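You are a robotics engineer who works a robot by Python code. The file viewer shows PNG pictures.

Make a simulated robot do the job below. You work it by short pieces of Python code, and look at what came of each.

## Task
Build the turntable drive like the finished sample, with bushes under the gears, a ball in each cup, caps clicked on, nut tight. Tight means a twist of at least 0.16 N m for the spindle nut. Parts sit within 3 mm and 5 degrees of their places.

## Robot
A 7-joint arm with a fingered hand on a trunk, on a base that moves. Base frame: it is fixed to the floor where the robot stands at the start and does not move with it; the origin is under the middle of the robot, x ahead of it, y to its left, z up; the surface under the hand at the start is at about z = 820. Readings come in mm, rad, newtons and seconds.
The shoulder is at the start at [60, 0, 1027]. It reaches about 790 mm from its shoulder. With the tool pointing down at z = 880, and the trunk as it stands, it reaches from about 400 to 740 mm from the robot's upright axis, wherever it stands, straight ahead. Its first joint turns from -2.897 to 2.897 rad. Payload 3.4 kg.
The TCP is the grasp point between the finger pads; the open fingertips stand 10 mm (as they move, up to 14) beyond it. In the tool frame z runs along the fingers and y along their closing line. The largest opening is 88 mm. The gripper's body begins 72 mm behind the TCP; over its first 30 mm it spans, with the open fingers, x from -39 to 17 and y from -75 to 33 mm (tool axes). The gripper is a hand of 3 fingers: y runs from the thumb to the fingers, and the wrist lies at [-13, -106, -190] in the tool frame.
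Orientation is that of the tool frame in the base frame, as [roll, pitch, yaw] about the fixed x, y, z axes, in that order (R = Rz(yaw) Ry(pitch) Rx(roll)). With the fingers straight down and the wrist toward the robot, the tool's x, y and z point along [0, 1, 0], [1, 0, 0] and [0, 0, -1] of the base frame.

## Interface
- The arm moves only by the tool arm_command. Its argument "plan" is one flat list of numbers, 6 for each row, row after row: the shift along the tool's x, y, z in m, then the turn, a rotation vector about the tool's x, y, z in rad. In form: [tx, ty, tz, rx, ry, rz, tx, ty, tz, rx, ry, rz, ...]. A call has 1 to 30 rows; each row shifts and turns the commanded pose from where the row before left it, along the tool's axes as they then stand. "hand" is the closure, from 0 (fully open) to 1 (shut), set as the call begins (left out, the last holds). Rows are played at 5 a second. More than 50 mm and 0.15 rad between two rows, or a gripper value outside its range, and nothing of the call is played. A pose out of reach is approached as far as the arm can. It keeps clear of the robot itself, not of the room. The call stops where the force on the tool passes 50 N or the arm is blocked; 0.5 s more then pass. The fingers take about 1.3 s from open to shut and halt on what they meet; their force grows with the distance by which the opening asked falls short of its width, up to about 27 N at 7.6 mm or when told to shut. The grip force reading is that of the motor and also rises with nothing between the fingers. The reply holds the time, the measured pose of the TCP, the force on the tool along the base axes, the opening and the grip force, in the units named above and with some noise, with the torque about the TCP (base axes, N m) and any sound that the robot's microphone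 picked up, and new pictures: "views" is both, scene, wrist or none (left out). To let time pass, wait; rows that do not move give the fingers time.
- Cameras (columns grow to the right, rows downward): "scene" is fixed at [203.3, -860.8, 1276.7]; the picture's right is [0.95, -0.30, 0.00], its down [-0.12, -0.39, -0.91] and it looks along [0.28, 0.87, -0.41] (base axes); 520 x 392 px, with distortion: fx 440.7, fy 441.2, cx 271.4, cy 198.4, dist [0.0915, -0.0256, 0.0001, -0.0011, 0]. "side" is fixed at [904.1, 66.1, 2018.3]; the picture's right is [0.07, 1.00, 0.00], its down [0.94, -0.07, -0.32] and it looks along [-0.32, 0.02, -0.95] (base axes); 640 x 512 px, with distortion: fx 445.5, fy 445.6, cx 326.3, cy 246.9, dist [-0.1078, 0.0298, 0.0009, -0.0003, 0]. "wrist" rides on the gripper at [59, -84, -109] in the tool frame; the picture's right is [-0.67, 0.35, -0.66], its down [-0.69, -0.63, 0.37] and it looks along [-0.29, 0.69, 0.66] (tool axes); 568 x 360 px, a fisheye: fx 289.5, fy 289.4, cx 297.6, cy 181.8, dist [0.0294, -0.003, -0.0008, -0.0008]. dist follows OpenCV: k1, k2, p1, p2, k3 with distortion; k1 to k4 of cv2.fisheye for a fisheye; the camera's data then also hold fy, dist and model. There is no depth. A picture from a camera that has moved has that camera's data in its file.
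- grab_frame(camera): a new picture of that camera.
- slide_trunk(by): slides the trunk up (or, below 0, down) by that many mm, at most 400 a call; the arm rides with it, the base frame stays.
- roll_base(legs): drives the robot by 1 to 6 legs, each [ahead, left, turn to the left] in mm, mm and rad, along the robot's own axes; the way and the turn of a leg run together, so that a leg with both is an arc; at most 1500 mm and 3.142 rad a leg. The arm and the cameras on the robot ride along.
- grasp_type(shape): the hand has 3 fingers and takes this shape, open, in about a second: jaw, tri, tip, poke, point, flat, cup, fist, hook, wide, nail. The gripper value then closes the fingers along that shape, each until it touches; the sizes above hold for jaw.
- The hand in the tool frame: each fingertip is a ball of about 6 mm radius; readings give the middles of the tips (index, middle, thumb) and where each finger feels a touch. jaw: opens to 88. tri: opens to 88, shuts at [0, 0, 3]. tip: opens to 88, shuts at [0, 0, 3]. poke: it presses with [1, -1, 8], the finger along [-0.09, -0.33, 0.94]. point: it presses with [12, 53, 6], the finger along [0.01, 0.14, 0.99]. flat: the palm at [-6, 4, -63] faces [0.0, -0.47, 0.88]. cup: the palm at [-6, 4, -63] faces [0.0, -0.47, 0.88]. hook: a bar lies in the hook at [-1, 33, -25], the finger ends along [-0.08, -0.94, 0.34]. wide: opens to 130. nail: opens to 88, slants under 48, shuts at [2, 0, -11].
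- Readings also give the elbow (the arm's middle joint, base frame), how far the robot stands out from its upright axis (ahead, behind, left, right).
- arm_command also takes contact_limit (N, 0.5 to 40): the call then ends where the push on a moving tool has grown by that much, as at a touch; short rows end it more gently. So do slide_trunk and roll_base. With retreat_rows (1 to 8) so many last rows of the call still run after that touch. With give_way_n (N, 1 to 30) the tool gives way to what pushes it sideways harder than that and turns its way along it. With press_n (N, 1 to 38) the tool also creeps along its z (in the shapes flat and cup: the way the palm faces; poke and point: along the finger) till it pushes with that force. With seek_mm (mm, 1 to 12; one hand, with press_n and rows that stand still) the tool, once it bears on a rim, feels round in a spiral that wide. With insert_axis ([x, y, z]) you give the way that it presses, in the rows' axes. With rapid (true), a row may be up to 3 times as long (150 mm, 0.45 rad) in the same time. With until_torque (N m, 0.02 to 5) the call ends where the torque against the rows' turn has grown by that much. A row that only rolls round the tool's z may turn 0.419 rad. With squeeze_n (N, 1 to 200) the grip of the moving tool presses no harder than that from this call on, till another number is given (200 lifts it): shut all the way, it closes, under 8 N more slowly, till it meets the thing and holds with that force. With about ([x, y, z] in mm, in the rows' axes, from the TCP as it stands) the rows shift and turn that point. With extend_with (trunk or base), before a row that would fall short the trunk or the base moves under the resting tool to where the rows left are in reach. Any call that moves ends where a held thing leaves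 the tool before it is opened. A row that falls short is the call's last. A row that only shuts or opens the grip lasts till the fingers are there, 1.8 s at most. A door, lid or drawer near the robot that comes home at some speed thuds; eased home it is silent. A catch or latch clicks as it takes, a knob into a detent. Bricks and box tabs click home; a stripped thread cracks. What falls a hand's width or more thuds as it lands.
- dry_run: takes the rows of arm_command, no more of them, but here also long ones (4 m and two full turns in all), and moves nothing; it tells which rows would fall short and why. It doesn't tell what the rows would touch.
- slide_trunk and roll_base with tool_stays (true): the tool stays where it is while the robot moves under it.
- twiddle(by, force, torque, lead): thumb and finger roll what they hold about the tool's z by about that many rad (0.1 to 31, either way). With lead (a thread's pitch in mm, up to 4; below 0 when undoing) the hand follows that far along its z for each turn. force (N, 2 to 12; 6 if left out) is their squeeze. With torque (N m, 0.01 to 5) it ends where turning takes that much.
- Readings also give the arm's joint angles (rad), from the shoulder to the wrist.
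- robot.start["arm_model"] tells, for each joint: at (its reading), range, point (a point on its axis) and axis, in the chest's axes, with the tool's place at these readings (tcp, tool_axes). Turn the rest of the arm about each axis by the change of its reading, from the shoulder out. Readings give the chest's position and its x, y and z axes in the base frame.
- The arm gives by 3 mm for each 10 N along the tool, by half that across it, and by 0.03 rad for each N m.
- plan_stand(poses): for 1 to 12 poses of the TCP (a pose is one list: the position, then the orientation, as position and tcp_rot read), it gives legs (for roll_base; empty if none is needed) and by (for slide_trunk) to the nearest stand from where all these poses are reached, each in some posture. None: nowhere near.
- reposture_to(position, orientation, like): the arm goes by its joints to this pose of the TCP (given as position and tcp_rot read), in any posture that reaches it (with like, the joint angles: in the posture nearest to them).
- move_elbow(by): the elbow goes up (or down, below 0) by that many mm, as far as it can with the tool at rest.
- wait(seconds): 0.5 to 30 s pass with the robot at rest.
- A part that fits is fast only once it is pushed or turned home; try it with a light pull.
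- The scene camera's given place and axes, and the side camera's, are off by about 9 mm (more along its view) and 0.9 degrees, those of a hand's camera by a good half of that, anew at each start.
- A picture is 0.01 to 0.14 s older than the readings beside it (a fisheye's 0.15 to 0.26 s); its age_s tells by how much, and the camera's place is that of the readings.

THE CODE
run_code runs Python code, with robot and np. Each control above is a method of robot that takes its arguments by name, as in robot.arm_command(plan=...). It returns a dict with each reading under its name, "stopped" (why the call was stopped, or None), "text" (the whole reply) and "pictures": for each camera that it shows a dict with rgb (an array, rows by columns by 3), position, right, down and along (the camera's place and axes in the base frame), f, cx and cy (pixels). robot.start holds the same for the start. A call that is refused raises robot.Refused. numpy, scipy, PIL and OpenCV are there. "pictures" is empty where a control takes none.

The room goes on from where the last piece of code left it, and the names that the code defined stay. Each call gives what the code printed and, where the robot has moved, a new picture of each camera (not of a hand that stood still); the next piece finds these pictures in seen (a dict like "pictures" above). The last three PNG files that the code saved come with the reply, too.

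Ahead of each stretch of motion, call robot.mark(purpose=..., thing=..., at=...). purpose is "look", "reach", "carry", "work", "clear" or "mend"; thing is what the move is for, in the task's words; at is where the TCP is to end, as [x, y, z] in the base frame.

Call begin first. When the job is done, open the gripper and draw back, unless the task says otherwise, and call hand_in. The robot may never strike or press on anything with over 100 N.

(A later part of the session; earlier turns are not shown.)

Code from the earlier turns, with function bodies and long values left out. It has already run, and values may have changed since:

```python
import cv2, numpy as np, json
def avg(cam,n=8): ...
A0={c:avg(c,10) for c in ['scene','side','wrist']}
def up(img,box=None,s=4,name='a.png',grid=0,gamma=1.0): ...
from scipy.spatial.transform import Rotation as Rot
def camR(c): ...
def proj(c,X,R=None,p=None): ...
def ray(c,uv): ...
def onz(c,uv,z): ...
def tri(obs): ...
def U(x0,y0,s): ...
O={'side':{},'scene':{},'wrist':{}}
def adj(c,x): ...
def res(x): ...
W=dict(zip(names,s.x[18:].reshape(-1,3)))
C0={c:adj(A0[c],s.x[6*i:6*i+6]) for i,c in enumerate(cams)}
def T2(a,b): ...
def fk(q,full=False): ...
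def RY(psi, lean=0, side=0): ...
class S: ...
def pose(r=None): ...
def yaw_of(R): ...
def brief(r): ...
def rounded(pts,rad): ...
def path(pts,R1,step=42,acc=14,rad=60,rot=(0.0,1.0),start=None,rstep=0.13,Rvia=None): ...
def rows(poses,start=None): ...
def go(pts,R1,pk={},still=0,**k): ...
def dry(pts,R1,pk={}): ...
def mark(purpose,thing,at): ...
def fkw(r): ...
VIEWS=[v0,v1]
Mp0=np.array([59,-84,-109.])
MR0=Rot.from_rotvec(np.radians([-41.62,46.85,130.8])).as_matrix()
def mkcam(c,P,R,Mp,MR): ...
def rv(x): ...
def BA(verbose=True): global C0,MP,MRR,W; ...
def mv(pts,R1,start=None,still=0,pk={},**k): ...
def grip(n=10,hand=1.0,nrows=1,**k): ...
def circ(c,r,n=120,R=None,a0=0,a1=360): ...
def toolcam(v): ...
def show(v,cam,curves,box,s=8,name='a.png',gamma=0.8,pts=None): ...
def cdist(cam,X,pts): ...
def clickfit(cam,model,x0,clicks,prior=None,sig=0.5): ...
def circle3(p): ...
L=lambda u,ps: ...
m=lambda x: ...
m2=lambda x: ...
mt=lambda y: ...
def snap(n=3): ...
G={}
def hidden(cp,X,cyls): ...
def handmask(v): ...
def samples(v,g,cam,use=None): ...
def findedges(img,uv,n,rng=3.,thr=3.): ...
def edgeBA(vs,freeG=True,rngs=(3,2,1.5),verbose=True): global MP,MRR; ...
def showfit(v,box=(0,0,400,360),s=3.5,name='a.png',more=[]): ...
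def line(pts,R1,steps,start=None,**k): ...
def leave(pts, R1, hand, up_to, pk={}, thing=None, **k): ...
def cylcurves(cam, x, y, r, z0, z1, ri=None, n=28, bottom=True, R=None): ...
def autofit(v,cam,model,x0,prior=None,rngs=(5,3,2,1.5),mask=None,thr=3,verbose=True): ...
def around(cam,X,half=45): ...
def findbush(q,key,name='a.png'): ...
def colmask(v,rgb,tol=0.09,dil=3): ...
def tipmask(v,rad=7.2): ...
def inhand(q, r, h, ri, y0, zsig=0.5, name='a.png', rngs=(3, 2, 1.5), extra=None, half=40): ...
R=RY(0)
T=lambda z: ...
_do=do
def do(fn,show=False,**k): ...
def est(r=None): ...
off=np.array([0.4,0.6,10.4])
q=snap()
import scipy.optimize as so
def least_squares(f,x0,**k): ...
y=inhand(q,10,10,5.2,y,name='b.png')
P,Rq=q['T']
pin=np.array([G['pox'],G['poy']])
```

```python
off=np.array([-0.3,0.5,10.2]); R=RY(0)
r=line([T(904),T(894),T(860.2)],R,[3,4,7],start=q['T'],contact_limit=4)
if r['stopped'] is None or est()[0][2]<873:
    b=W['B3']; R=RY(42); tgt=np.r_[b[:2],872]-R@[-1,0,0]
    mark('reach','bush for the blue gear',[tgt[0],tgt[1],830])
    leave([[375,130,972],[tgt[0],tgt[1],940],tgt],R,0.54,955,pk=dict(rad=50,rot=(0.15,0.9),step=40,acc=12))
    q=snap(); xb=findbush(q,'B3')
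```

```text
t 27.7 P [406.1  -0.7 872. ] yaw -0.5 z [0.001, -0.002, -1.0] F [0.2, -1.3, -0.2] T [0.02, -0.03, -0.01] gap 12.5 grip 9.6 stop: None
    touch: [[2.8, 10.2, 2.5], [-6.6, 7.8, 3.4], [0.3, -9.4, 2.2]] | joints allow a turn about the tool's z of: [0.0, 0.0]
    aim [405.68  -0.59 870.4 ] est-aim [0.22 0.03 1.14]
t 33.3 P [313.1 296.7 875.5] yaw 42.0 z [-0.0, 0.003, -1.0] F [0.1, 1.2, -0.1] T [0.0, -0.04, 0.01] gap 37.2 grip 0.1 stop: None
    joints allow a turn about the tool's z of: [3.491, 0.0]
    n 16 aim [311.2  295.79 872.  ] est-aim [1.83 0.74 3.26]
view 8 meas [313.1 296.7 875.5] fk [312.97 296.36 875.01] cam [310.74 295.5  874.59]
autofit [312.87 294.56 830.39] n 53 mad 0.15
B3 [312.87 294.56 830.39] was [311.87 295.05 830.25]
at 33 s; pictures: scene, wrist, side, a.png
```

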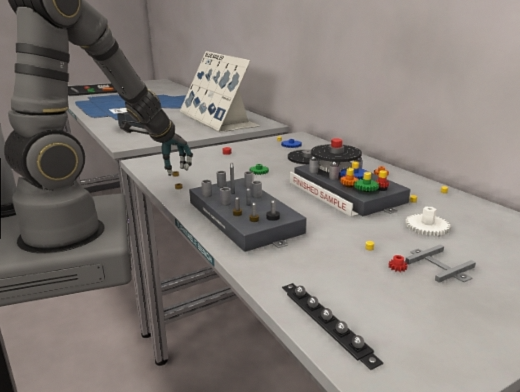

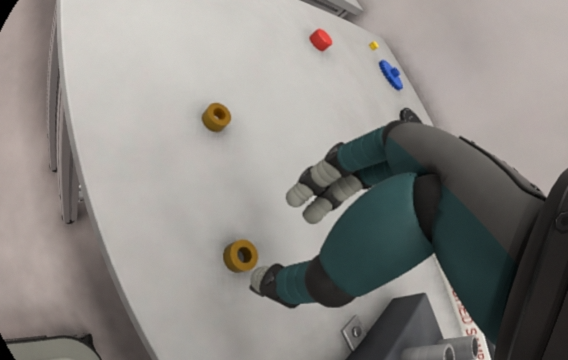

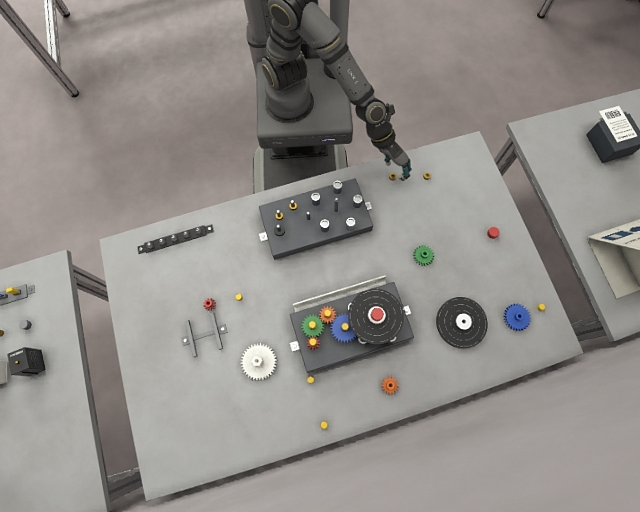

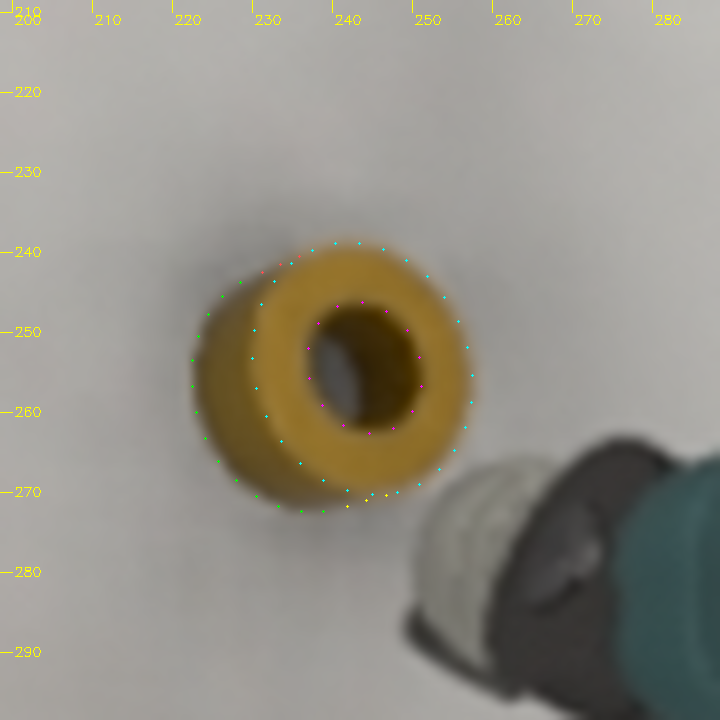

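```python
def pickbush(q,xb,psi):
    R=RY(psi); tgt=np.r_[xb[:2],xb[2]]-R@np.array([-1,0,0])
    mv([tgt],R,start=q['T'],pk=dict(acc=7))
    r=grip(10); c=circle3(r['touch']) if len(r.get('touch',[]))==3 else None; print(c)
    q=snap(2); z0=q['T'][0][2]-xb[2]
    y=inhand(q,10,10,5.2,[c[0][0],c[0][1]-.7,z0] if c else [-1,0,z0],name='b.png')
    return y,r
y,r=pickbush(q,xb,42)
if 8<r['finger_gap']<18:
    R=RY(5); pin=np.array([G['pbx'],G['pby']]); off=np.r_[y[:2],y[2]+10]; P,_=est()
    mark('carry','bush for the blue gear',T(860))
    mv([[P[0],P[1],965],[425,75,975],T(916)],R,pk=dict(rad=75,step=38,acc=11,rot=(0.1,0.95)),still=1)
    q=snap(); q['extra']=[(G[k+'x'],G[k+'y'],11.5,859,871) for k in ('pg','po')]; edgeBA([q],freeG=False); y=inhand(q,10,10,5.2,y,name='c.png'); print(q['touch'])
    P,Rq=q['T']; print('pin in tool',Rq.T@(np.r_[pin,899.6]-P))
```

```text
t 34.8 P [310.3 293.8 830.1] yaw 42.0 z [0.002, -0.003, -1.0] F [-0.3, 0.4, 5.4] T [-0.04, 0.02, 0.02] gap 37.7 grip 0.1 stop: None
    touch: [[8.9, 27.8, 10.4], [-7.8, 25.4, 9.9], [3.7, -30.1, 9.8]] | joints allow a turn about the tool's z of: [3.491, -4.538]
    aim [312.2  295.3  830.39] est-aim [-0.95 -1.6  -0.82]
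t 35.6 P [310.5 294.  830.2] yaw 42.0 z [0.0, -0.001, -1.0] F [0.6, 1.2, 6.9] T [0.08, 0.01, -0.04] gap 23.9 grip 0.2 stop: None
    mean force: [-0.26, -0.34, 7.21] | touch: [[9.4, 19.1, 9.4], -, [3.8, -21.7, 9.8]] | joints allow a turn about the tool's z of: [3.491, -4.538]
    tips [[6.6, 18.8, 3.6], [-9.3, 17.4, 2.7], [0.1, -18.9, 3.2]]
Traceback (most recent call last):
  File "code25", line 9, in <module>
    y,r=pickbush(q,xb,42)
        ~~~~~~~~^^^^^^^^^
  File "code25", line 5, in pickbush
    r=grip(10); c=circle3(r['touch']) if len(r.get('touch',[]))==3 else None; print(c)
                  ~~~~~~~^^^^^^^^^^^^
  File "code14", line 32, in circle3
    p=np.array(p)[:,:2]; A=2*(p[1:]-p[0]); b=(p[1:]**2).sum(1)-(p[0]**2).sum(); c=np.linalg.lstsq(A,b,rcond=None)[0]; return c,np.linalg.norm(p[0]-c)
      ~~~~~~~~^^^
ValueError: setting an array element with a sequence. The requested array has an inhomogeneous shape after 1 dimensions. The detected shape was (3,) + inhomogeneous part.
at 36 s; pictures: scene, wrist, side
```

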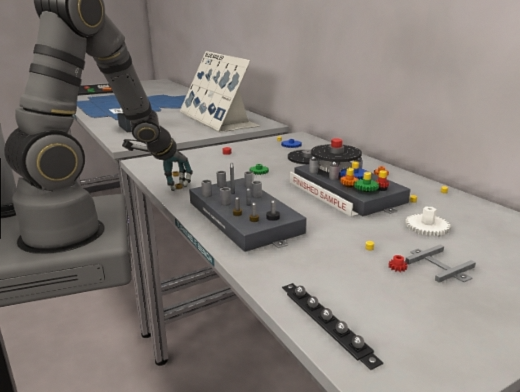

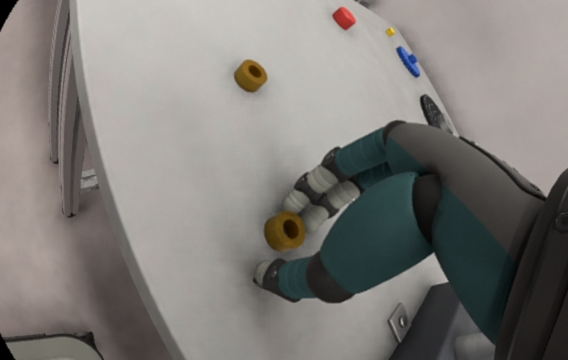

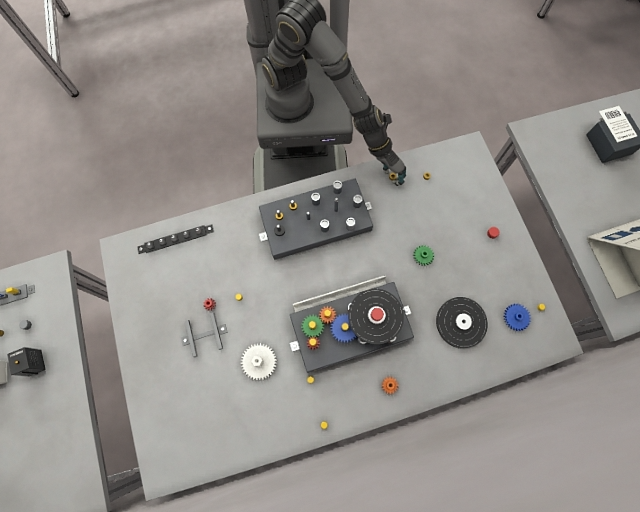

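```python
def integ(P,R,plan):
    for r_ in np.array(plan).reshape(-1,6): P=P+R@r_[:3]*1000; R=R@rv(r_[3:])
    return P,R
P,R=VIEWS[6]['T']
for k,r in S.plans:
    P,R=integ(P,R,k['plan']); Pm,Rm=pose(r); Pf,Rf=fkw(r)
    print(len(k['plan'])//6,'cmd',P,'meas-cmd',(Pm+Pf)/2-P,np.degrees(Rot.from_matrix(Rm@R.T).as_rotvec()),r['wrist_force'],r['joint angles'])
print(S.last['text'])
```

```text
12 cmd [405.35  -1.28 926.36] meas-cmd [0.45 1.05 1.34] [-0.23  0.15  0.17] [0.0, 0.1, -0.3] [-0.157, -0.215, -0.197, 2.466, -0.063, 0.244, 0.003]
14 cmd [405.77  -1.7  869.04] meas-cmd [0.14 1.14 2.5 ] [-0.42  0.13 -0.27] [0.2, -1.3, -0.2] [-0.59, -0.044, -0.637, 2.525, 0.169, 0.007, -0.216]
16 cmd [309.75 294.21 871.27] meas-cmd [3.29 2.31 3.98] [-0.25  0.17 -0.24] [0.1, 1.2, -0.1] [-0.489, 0.103, 0.384, 2.36, -1.215, 0.119, 1.3]
5 cmd [309.86 293.54 826.62] meas-cmd [1.39 0.16 2.94] [-0.42  0.13 -0.26] [-0.3, 0.4, 5.4] [-0.471, 0.257, 0.401, 2.382, -2.241, 0.201, 2.293]
1 cmd [309.86 293.54 826.62] meas-cmd [1.35 0.71 3.21] [-0.34  0.21 -0.26] [0.6, 1.2, 6.9] [-0.473, 0.255, 0.4, 2.381, -2.239, 0.197, 2.293]
t: 35.6
position: [310.5, 294.0, 830.2]
tcp_rot: [-3.141, 0.001, 2.303]
wrist_force: [0.6, 1.2, 6.9]
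mean force: [-0.26, -0.34, 7.21]
torque: [0.08, 0.01, -0.04]
finger_gap: 23.9
grip_force: 0.2
shape: jaw
fingertips: [[6.6, 18.8, 3.6], [-9.3, 17.4, 2.7], [0.1, -18.9, 3.2]]
touch: [[9.4, 19.1, 9.4], -, [3.8, -21.7, 9.8]]
joint angles: [-0.473, 0.255, 0.4, 2.381, -2.239, 0.197, 2.293]
elbow: [140.4, 57.6, 1272.9]
joints allow a turn about the tool's z of: [3.491, -4.538]
trunk travel left (down, up): [-500.0, 90.0]
robot x, y, heading: [2.6, -0.9, -0.004]
stands out: [359.0, 245.0, 331.0, 237.0]
chest position: [-0.1, 2.1, 1025.6]
chest axes: [[1.0, 0.0, 0.0006], [0.0, 1.0, -0.0008], [-0.0006, 0.0008, 1.0]]
at 36 s; pictures: none, as the robot has not moved
```

```python
def touches(r): return [t for t in (r.get('touch') or []) if isinstance(t,(list,tuple,np.ndarray))]
mark('mend','bush for the blue gear',[311.5,295,831])
r=do('arm_command',plan=[0,0.001,-0.0027,0,0,0])
r=grip(10); print(touches(r))
q=snap(2); up(q['f32'],(250,200,330,280),10,'a.png',10,0.7)
```

```text
t 36.5 P [312.7 294.3 830.1] yaw 42.0 z [-0.001, -0.002, -1.0] F [0.8, -0.3, 3.0] T [0.03, -0.01, -0.03] gap 9.8 grip 10.5 stop: None
    touch: [[5.7, 10.1, 6.3], [-7.5, 6.5, 3.8], [-0.4, -10.1, 3.0]] | joints allow a turn about the tool's z of: [3.491, 0.0]
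t 36.8 P [312.4 294.4 830. ] yaw 42.0 z [-0.001, -0.002, -1.0] F [0.3, 0.9, 1.1] T [0.05, -0.05, 0.01] gap 9.7 grip 10.4 stop: None
    mean force: [0.68, 0.34, 2.27] | touch: [[5.9, 8.7, 5.6], [-7.1, 5.4, 3.2], [0.1, -9.9, 2.7]] | joints allow a turn about the tool's z of: [3.491, 0.0]
    tips [[5.1, 12.0, 3.9], [-8.7, 9.6, 2.8], [0.3, -13.5, 2.9]]
[[5.9, 8.7, 5.6], [-7.1, 5.4, 3.2], [0.1, -9.9, 2.7]]
view 9 meas [312.4 294.4 830. ] fk [312.87 295.4  829.64] cam [310.1  293.54 829.69]
at 37 s; pictures: scene, wrist, side, a.png
```

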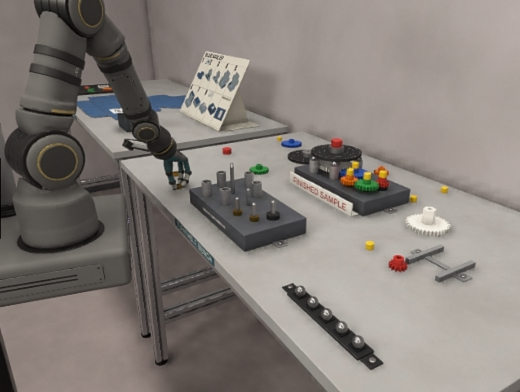

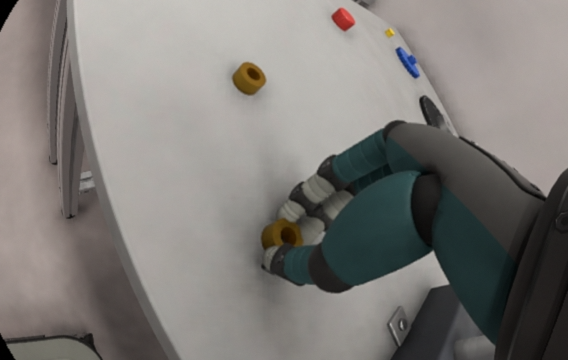

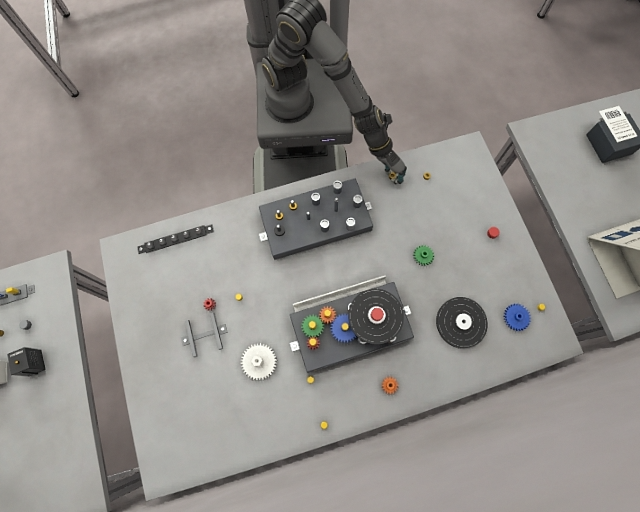

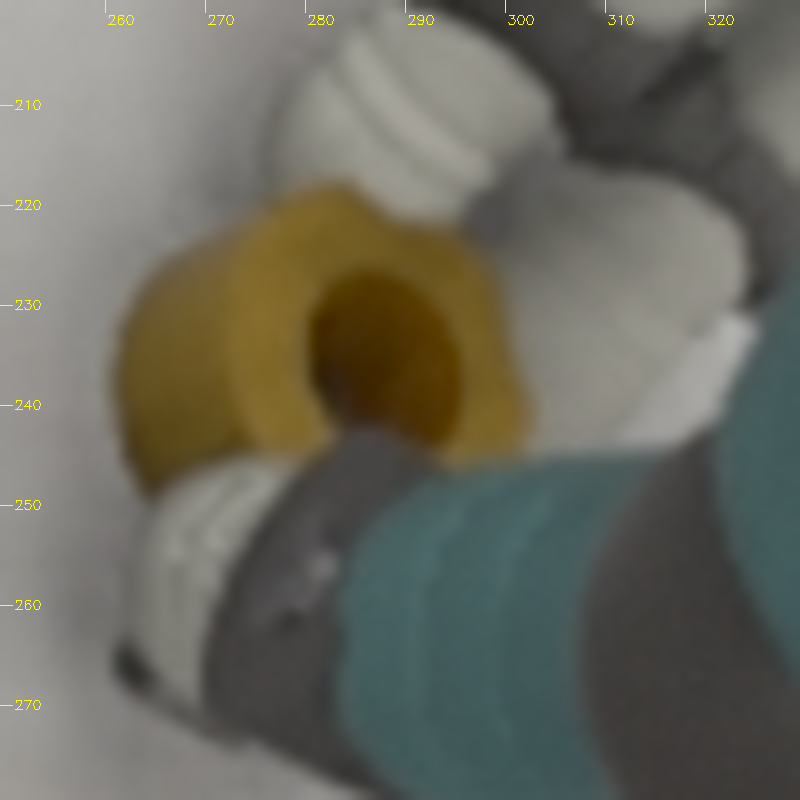

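```python
y=inhand(q,10,10,5.2,[-0.3,-1,-0.3],name='b.png')
R=RY(5); pin=np.array([G['pbx'],G['pby']]); off=np.r_[y[:2],y[2]+10]; P,_=est()
mark('carry','bush for the blue gear',T(860))
mv([[P[0],P[1],975],[425,75,975],T(916)],R,pk=dict(rad=75,step=38,acc=11,rot=(0.1,0.9)),still=2)
q=snap(); q['extra']=[(G[k+'x'],G[k+'y'],11.5,859,871) for k in ('pg','po')]; edgeBA([q],freeG=False); y=inhand(q,10,10,5.2,y,name='c.png'); print(q['touch'])
P,Rq=q['T']; print('pin in tool',Rq.T@(np.r_[pin,899.6]-P), S.last['joint angles'])
```

```text
autofit [-0.28 -1.17 -0.23] n 19 mad 0.13
t 40.5 P [443.4  43.  925.8] yaw 5.5 z [-0.002, -0.001, -1.0] F [-0.3, -0.7, -0.4] T [0.04, 0.02, 0.0] gap 9.1 grip 9.7 stop: None
    mean force: [0.46, 0.26, -0.48] | touch: [[3.7, 8.8, 4.2], [-7.0, 6.4, 4.0], [-1.1, -10.2, 3.3]] | joints allow a turn about the tool's z of: [0.0, 0.0]
    aim [443.6   41.03 925.77] est-aim [0.63 2.06 0.56]
view 10 meas [443.4  43.  925.8] fk [445.07  43.18 926.86] cam [443.38  42.7  926.79]
n 338 mad 0.12 D [ 0.16 -0.08  0.51 -0.01  0.    0.11] T [444.11  42.88 926.99]
autofit [-0.63 -1.08 -0.02] n 24 mad 0.16
[[3.7, 8.8, 4.2], [-7.0, 6.4, 4.0], [-1.1, -10.2, 3.3]]
pin in tool [-2.03 -1.8  27.4 ] [-0.295, -0.058, -0.223, 2.316, 0.009, 0.237, -0.033]
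at 40 s; pictures: scene, wrist, side, b.png, c.png
```

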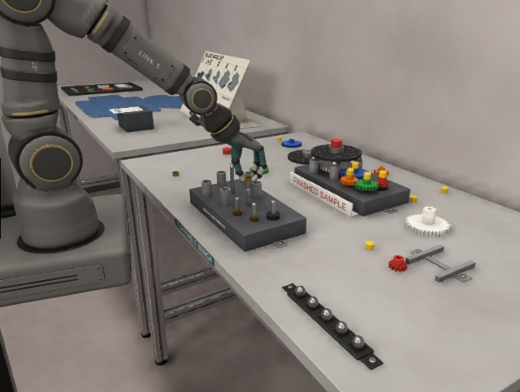

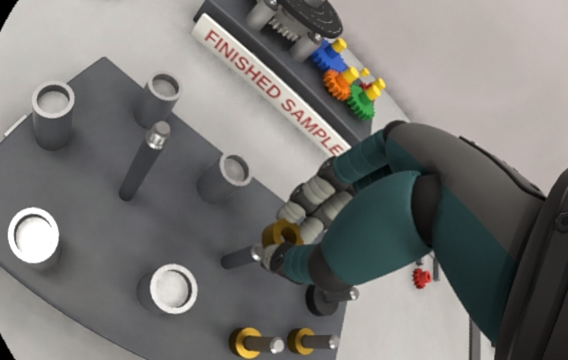

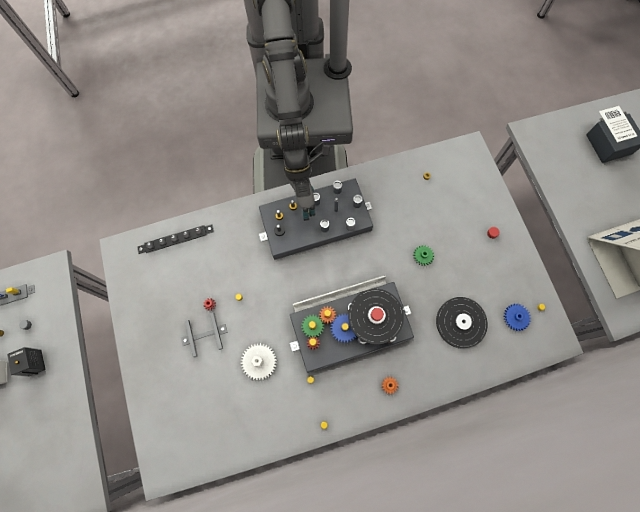

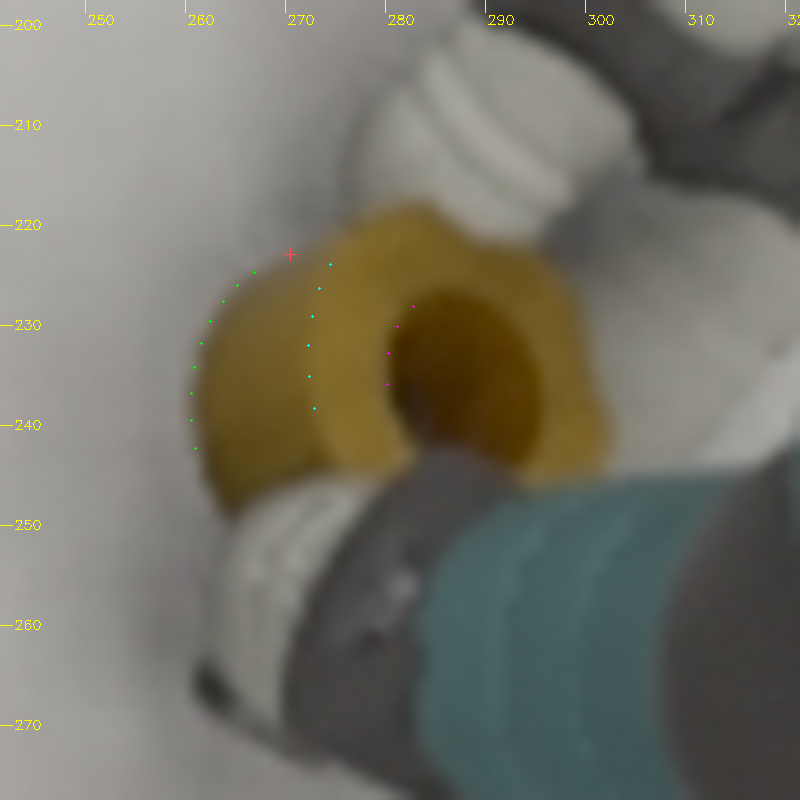

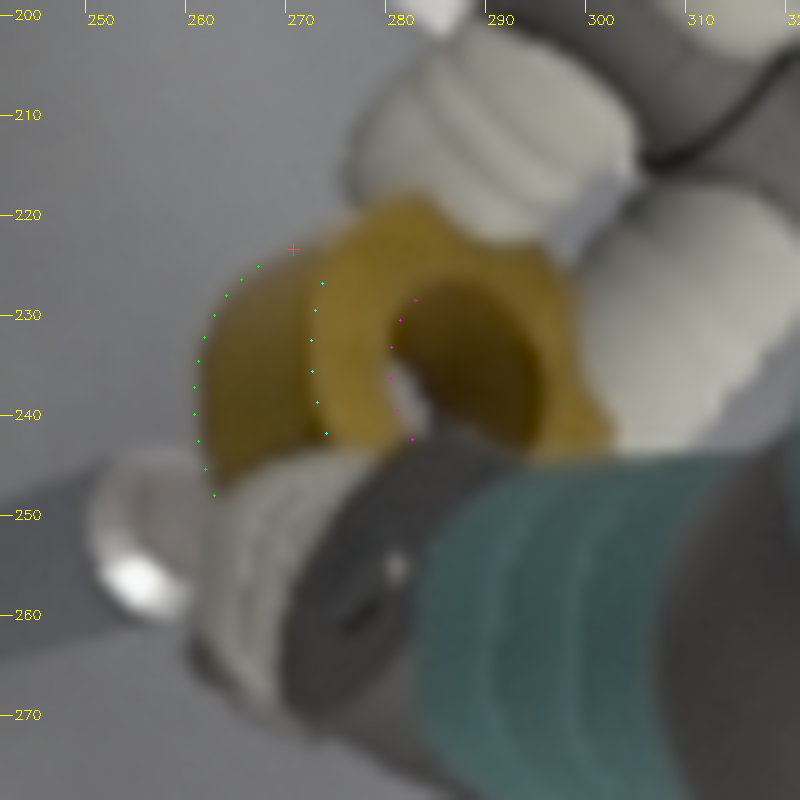

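```python
off=np.array([-0.6,-1.1,9.9]); R=RY(5)
r=line([T(904),T(894),T(860.2)],R,[3,4,7],start=q['T'],contact_limit=4)
if r['stopped'] is None or est()[0][2]<873:
    b=W['B4']; R=RY(35); tgt=np.r_[b[:2],868]-R@[-1,0,0]
    mark('reach','bush for the white gear',[tgt[0],tgt[1],830])
    leave([[392,170,985],[tgt[0],tgt[1],930],tgt],R,0.54,975,pk=dict(rad=50,rot=(0.15,0.9),step=42,acc=12))
    q=snap(); xb=findbush(q,'B4'); print(S.last['joint angles'])
```

```text
t 43.9 P [442.4  40.4 870.3] yaw 4.8 z [0.002, 0.004, -1.0] F [0.5, 0.7, 0.6] T [0.01, -0.01, 0.03] gap 8.2 grip 7.2 stop: None
    touch: [[4.1, 8.5, 3.7], [-6.8, 6.7, 2.9], [-0.5, -10.2, 3.3]] | joints allow a turn about the tool's z of: [0.0, 0.0]
    aim [443.51  41.34 870.1 ] est-aim [-0.36 -0.41  0.09]
t 49.1 P [316.9 397.9 867.3] yaw 34.7 z [0.005, -0.0, -1.0] F [0.1, 0.5, 0.4] T [-0.02, -0.01, 0.03] gap 39.4 grip 0.0 stop: None
    joints allow a turn about the tool's z of: [2.269, -2.967]
    n 18 aim [315.41 398.19 868.  ] est-aim [ 1.16  0.2  -1.41]
view 11 meas [316.9 397.9 867.3] fk [316.24 398.88 865.87] cam [314.33 397.4  865.45]
autofit [316.43 397.58 830.36] n 51 mad 0.19
B4 [316.43 397.58 830.36] was [315.99 397.37 830.24]
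[-0.86, 0.393, 0.243, 1.988, -1.169, 0.393, 1.478]
at 49 s; pictures: scene, wrist, side, a.png
```

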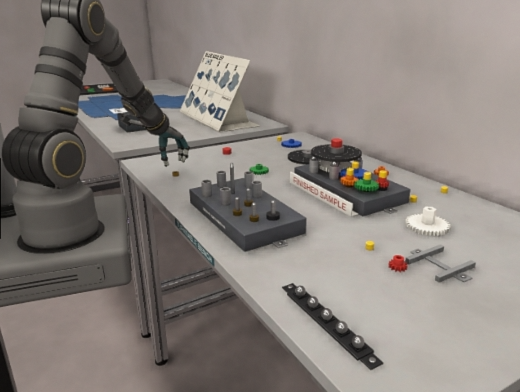

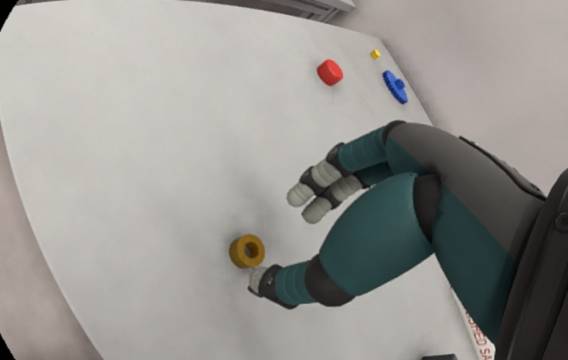

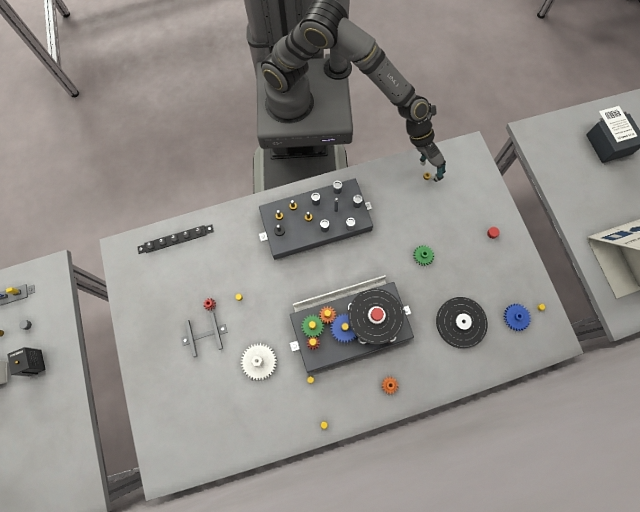

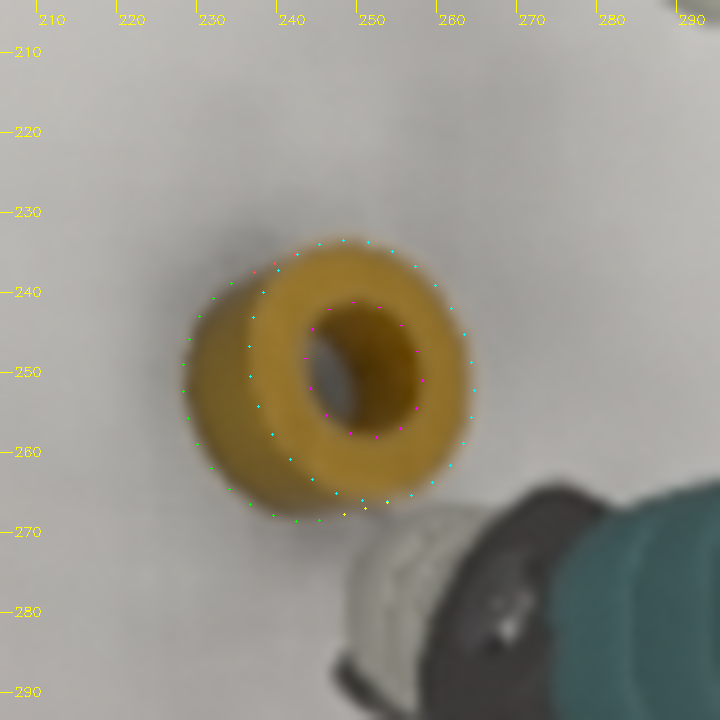

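```python
def pickbush(q,xb,psi):
    R=RY(psi); tgt=np.r_[xb[:2],830.7]-R@np.array([-1,0,0])
    mv([tgt],R,start=q['T'],pk=dict(acc=6))
    r=grip(10); tt=touches(r); c=circle3(tt) if len(tt)==3 else None; print(c)
    q=snap(2); z0=q['T'][0][2]-830.2
    y=inhand(q,10,10,5.2,[c[0][0],c[0][1]-.7,z0] if c else [-1,0,z0],name='b.png')
    return y,r
y,r=pickbush(q,xb,35)
if 7<r['finger_gap']<18:
    R=RY(10); pin=np.array([G['psx'],G['psy']]); off=np.r_[y[:2],y[2]+10]; P,_=est()
    mark('carry','bush for the white gear',T(875))
    mv([[P[0],P[1],950],[412,150,990],T(953)],R,pk=dict(rad=75,step=38,acc=11,rot=(0.1,0.9)),still=2)
    q=snap(); q['extra']=[(G[k+'x'],G[k+'y'],11.5,859,871) for k in ('pg','po','pb')]; edgeBA([q],freeG=False); y=inhand(q,10,10,5.2,y,name='c.png'); print(q['touch'])
    P,Rq=q['T']; print('pin in tool',Rq.T@(np.r_[pin,937.5]-P), S.last['joint angles'])
    showfit(q,(140,150,340,350),6,'a.png',[circ(np.r_[pin,937.3],4)])
```

```text
t 50.5 P [317.2 399.7 829.3] yaw 35.1 z [-0.003, 0.003, -1.0] F [0.0, -0.3, 0.7] T [0.01, -0.03, 0.0] gap 39.4 grip 0.0 stop: None
    touch: [-, [-7.0, 24.8, 9.8], -] | joints allow a turn about the tool's z of: [2.443, -0.349]
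    aim [315.85 398.4  830.7 ] est-aim [ 1.28  1.82 -1.27]
t 51.6 P [317.  399.7 829.4] yaw 35.1 z [-0.003, 0.003, -1.0] F [0.1, 0.1, 2.0] T [-0.01, -0.05, -0.01] gap 14.5 grip 0.0 stop: None
    mean force: [0.07, 0.13, 0.26] | touch: [[2.4, 9.3, 4.2], [-7.0, 10.5, 8.2], [0.1, -9.2, 2.7]] | joints allow a turn about the tool's z of: [2.443, -0.349]
    tips [[5.4, 13.6, 3.6], [-8.6, 12.8, 4.1], [-0.4, -13.5, 2.4]]
(array([-3.48,  0.64]), np.float64(10.470252224792258))
view 12 meas [317.  399.7 829.4] fk [317.26 400.44 829.71] cam [315.83 400.03 829.6 ]
autofit [-1.86 -0.77 -0.5 ] n 21 mad 0.16
t 55.3 P [426.3 120.3 967.1] yaw 10.2 z [-0.003, -0.005, -1.0] F [0.5, -0.5, -0.9] T [-0.02, -0.01, -0.03] gap 13.2 grip 6.9 stop: None
    mean force: [-0.07, -0.14, -0.24] | touch: [[2.0, 8.9, 2.5], [-7.7, 7.4, 2.5], [0.5, -9.4, 1.7]] | joints allow a turn about the tool's z of: [0.0, 0.0]
    aim [423.74 120.29 962.5 ] est-aim [3.08 0.63 4.38]
view 13 meas [426.3 120.3 967.1] fk [427.32 121.54 966.66] cam [424.84 120.79 965.41]
n 300 mad 0.14 D [-0.71 -0.23 -0.4   0.02  0.04  0.12] T [425.45 120.64 965.99]
autofit [-2.5   0.05 -0.48] n 16 mad 0.08
[[2.0, 8.9, 2.5], [-7.7, 7.4, 2.5], [0.5, -9.4, 1.7]]
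pin in tool [-1.81 -2.42 28.5 ] [-0.421, -0.145, -0.091, 2.26, -0.271, 0.401, 0.365]
at 55 s; pictures: scene, wrist, side, b.png, c.png, a.png
```

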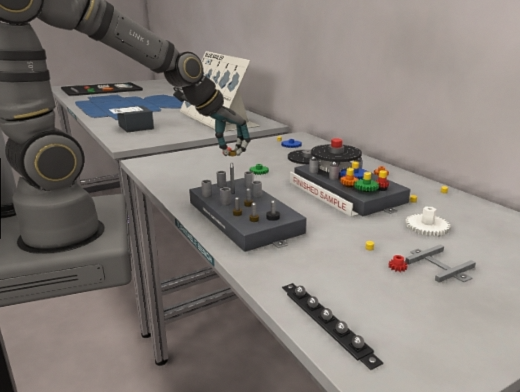

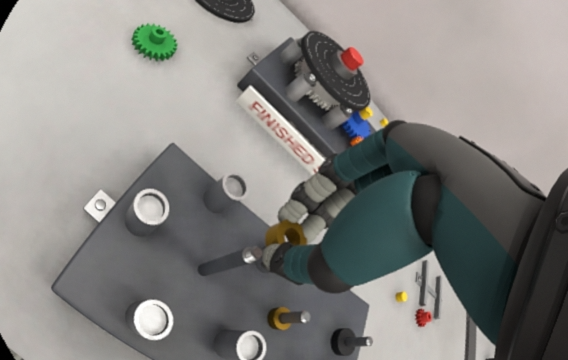

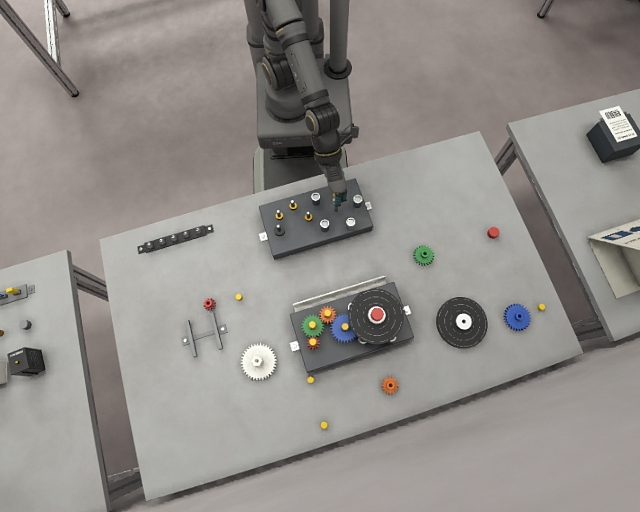

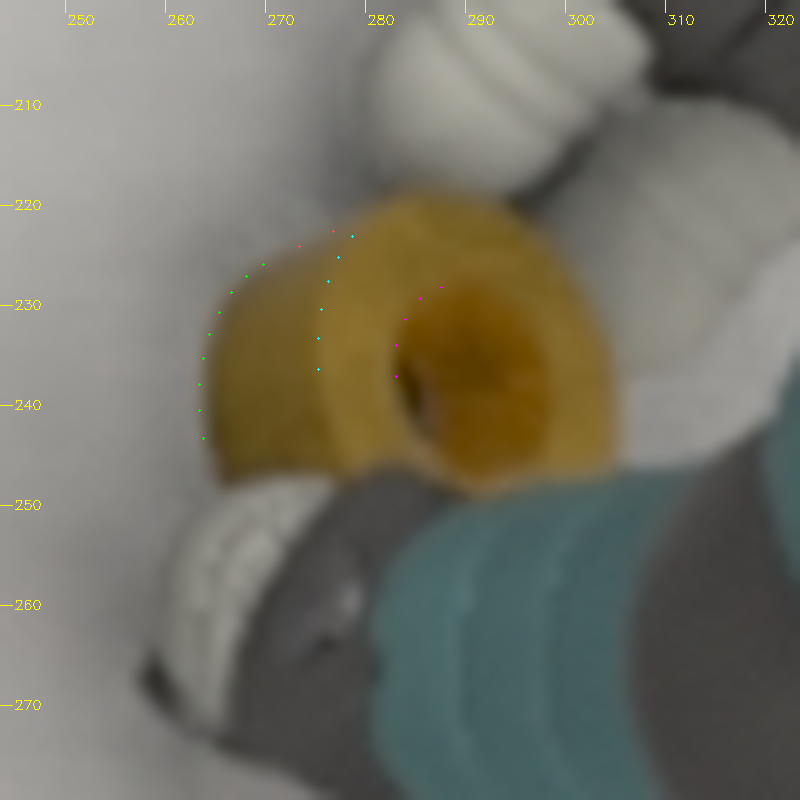

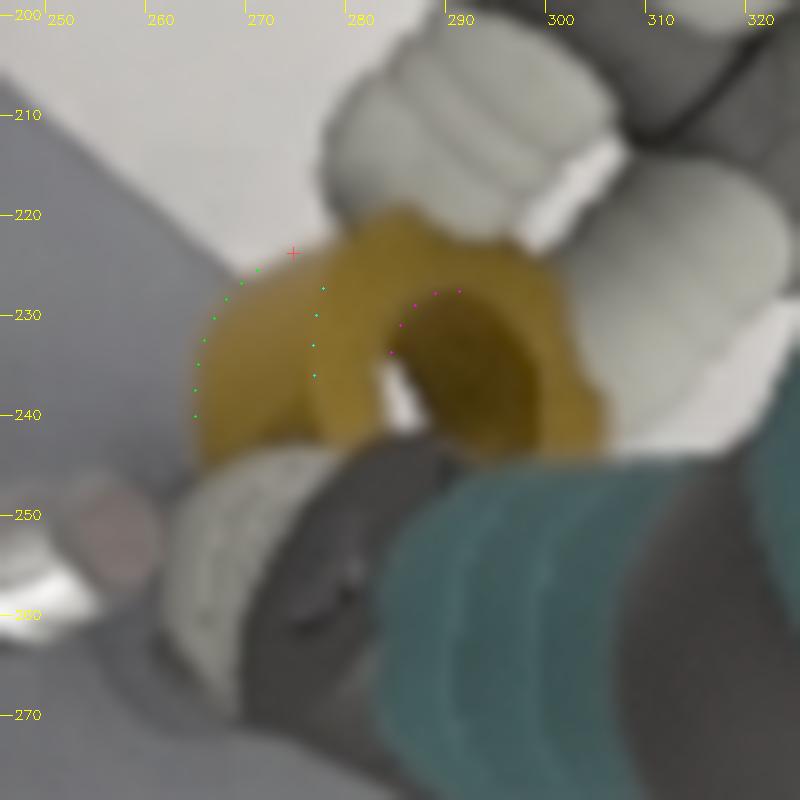

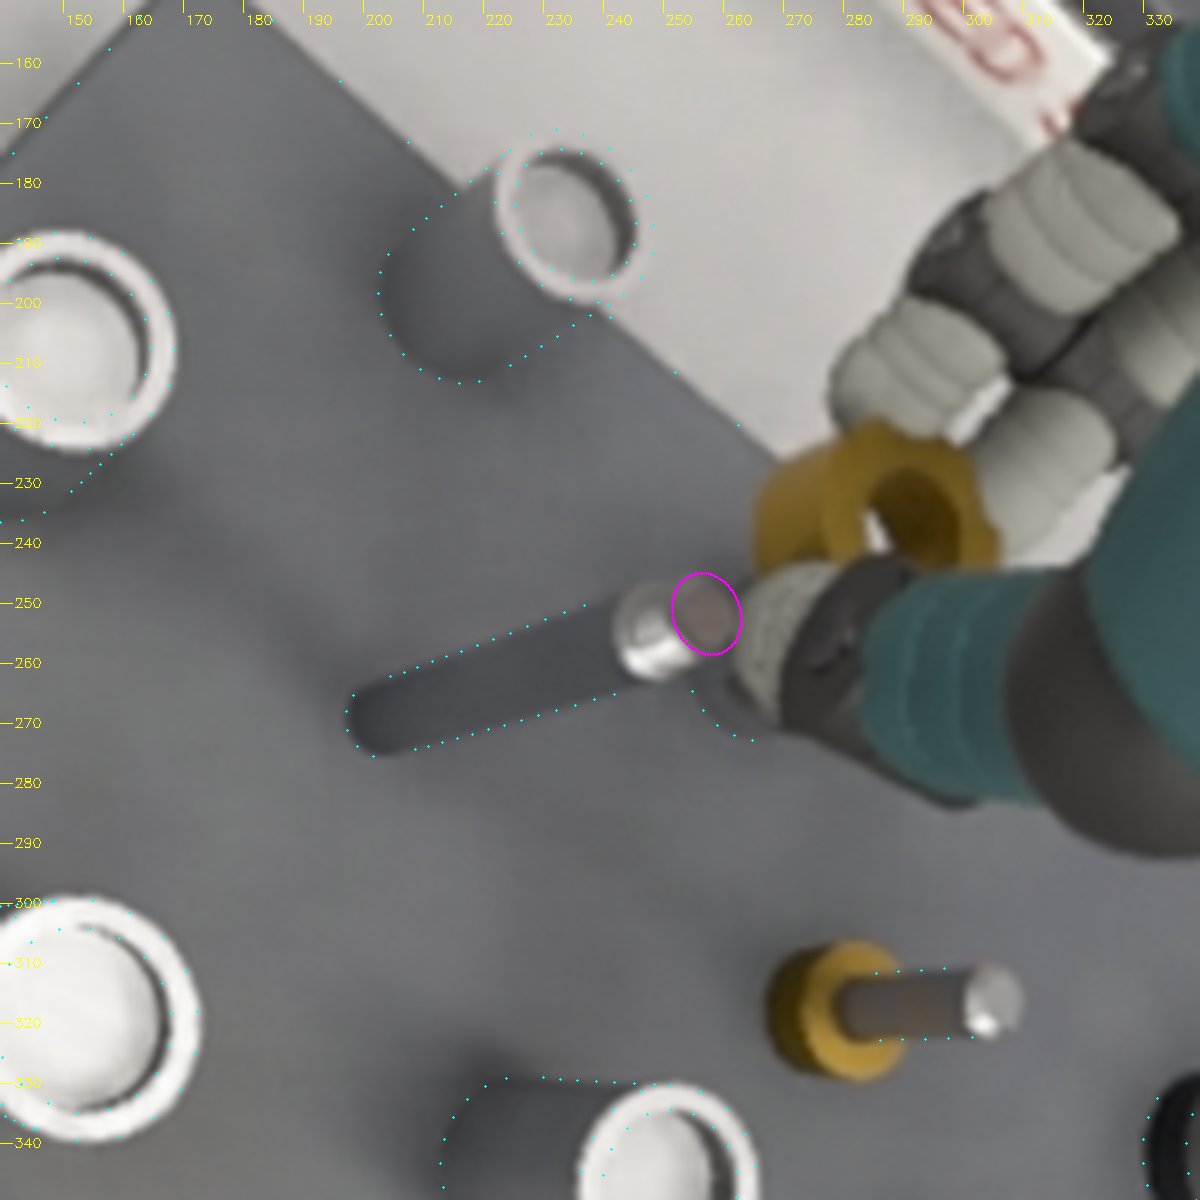

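```python
P,R_=VIEWS[6]['T']
for k,r in S.plans:
    P,R_=integ(P,R_,k['plan']); Pm,Rm=pose(r); Pf,Rf=fkw(r)
    print(len(k['plan'])//6,'cmd',P,'meas-cmd',(Pm+Pf)/2-P,np.degrees(Rot.from_matrix(Rm@R_.T).as_rotvec()),r['wrist_force'])
off=np.array([-2.5,0.0,9.5]); R=RY(10)
r=line([T(942),T(925),T(875)],R,[4,5,10],start=q['T'],contact_limit=4)
```

```text
12 cmd [405.35  -1.28 926.36] meas-cmd [0.45 1.05 1.34] [-0.23  0.15  0.17] [0.0, 0.1, -0.3]
14 cmd [405.77  -1.7  869.04] meas-cmd [0.14 1.14 2.5 ] [-0.42  0.13 -0.27] [0.2, -1.3, -0.2]
16 cmd [309.75 294.21 871.27] meas-cmd [3.29 2.31 3.98] [-0.25  0.17 -0.24] [0.1, 1.2, -0.1]
5 cmd [309.86 293.54 826.62] meas-cmd [1.39 0.16 2.94] [-0.42  0.13 -0.26] [-0.3, 0.4, 5.4]
1 cmd [309.86 293.54 826.62] meas-cmd [1.35 0.71 3.21] [-0.34  0.21 -0.26] [0.6, 1.2, 6.9]
1 cmd [310.59 294.2  829.33] meas-cmd [2.38 0.8  0.94] [-0.41  0.3  -0.26] [0.8, -0.3, 3.0]
1 cmd [310.59 294.2  829.33] meas-cmd [2.05 0.7  0.49] [-0.41  0.3  -0.26] [0.3, 0.9, 1.1]
17 cmd [442.96  40.74 924.41] meas-cmd [1.27 2.35 1.91] [-0.44  0.46  0.21] [-0.3, -0.7, -0.4]
14 cmd [442.76  39.65 867.51] meas-cmd [0.38 1.28 2.68] [-0.22  0.28  0.11] [0.5, 0.7, 0.6]
18 cmd [315.72 397.16 865.89] meas-cmd [0.85 1.23 0.69] [-0.22  0.03 -0.21] [0.1, 0.5, 0.4]
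5 cmd [315.79 397.61 830.38] meas-cmd [ 1.35  2.61 -0.95] [-0.02  0.21 -0.15] [0.0, -0.3, 0.7]
1 cmd [315.79 397.61 830.38] meas-cmd [ 1.34  2.46 -0.83] [-0.02  0.21 -0.15] [0.1, 0.1, 2.0]
16 cmd [423.14 118.04 963.47] meas-cmd [3.67 2.88 3.41] [-0.32  0.38  0.04] [0.5, -0.5, -0.9]
t 59.7 P [422.7 120.9 883.5] yaw 9.9 z [-0.002, 0.002, -1.0] F [0.7, -0.9, -0.1] T [-0.01, -0.01, -0.02] gap 12.3 grip 7.6 stop: None
    touch: [[2.6, 10.1, 2.8], [-6.3, 10.0, 2.8], [0.8, -8.5, 2.8]] | joints allow a turn about the tool's z of: [0.0, 0.0]
    aim [422.87 120.79 884.5 ] est-aim [ 0.26  0.57 -0.99]
at 60 s; pictures: scene, wrist, side
```

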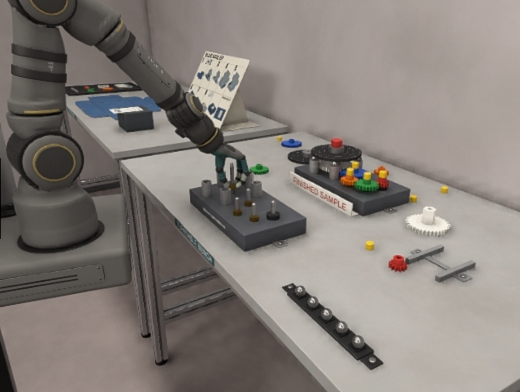

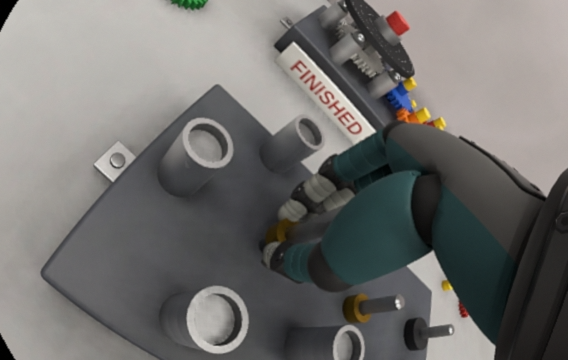

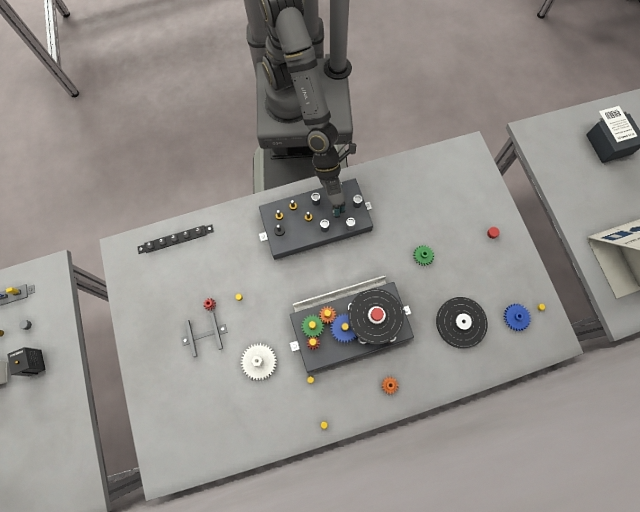

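```python
TH=np.radians(13.6); NA=np.array([np.cos(TH),np.sin(TH)]); NB=np.array([-np.sin(TH),np.cos(TH)])
ab=lambda p:np.array([np.array(p)[:2]@NA,np.array(p)[:2]@NB]); xy=lambda a,b:a*NA+b*NB
print('plate angle',np.degrees(np.arctan2(G['NRx']-G['NLx'],G['NLy']-G['NRy'])))
W['Pl']=onz(C0['side'],O['side']['Pl'],845)
for k in ['Gg','Go','Gb','Gw','Gr','K1','K2','K3','K4','N','Pl','r1','r2','sNR','sNL','sFR']: print(k,W[k],ab(W[k]))
for k in ['pg','po','pb','pr','ps','c1','c2','c3','c4','c5','NR','NL','FL','FR']: print(k,ab([G[k+'x'],G[k+'y']]))
for uv in [(100,239),(479.3,131),(582,352.5),(145.5,499.5)]: print('corner',ab(onz(C0['side'],uv,820)))
up(A0['scene']['f32'],(110,150,250,380),6,'a.png',10,0.7)
up(VIEWS[8]['f32'],(20,0,130,360),4,'b.png',10,0.7)
up(A0['scene']['f32'],(0,180,150,392),6,'c.png',10,0.6)
```

```text
plate angle 13.73307322620411
Gg [560.13 354.9  842.39] [627.88 213.24]
Go [901.47 223.03 842.39] [928.64   4.8 ]
Gb [751.48 588.56 842.32] [868.8  395.35]
Gw [ 820.18 -110.94  864.26] [ 771.1  -300.69]
Gr [ 659.7  -242.3   842.38] [ 584.23 -390.63]
K1 [ 645.56 -161.49  833.29] [ 589.49 -308.76]
K2 [874.26  20.89 833.31] [ 854.66 -185.27]
K3 [986.37  48.23 833.28] [ 970.05 -185.06]
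K4 [729.9 661.1 833.3] [864.89 470.94]
N [507.85 561.98 838.23] [625.76 426.81]
Pl [753.99 433.59 845.  ] [834.8  244.14]
r1 [ 439.85 -246.08  825.12] [ 369.66 -342.61]
r2 [ 488.21 -445.06  825.17] [ 369.87 -547.38]
sNR [706.11 -22.63 858.67] [ 680.99 -188.03]
sNL [637.72 257.12 858.62] [680.3   99.96]
sFR [855.82  14.3  858.62] [ 835.18 -187.34]
pg [ 411.   -141.04]
po [394.58 -96.38]
pb [439.62 -64.53]
pr [ 452.21 -151.81]
ps [439.26  15.47]
c1 [397.84 -30.79]
c2 [381.2   37.39]
c3 [438.97  77.37]
c4 [497.06  37.81]
c5 [480.99 -30.47]
NR [ 360.05 -189.74]
NL [359.39  98.06]
FL [513.43  99.03]
FR [ 514.3  -189.21]
corner [ 302.34 -661.1 ]
corner [301.75 532.88]
corner [1016.15  533.13]
corner [1017.77 -662.9 ]
at 60 s; pictures: a.png, b.png, c.png
```

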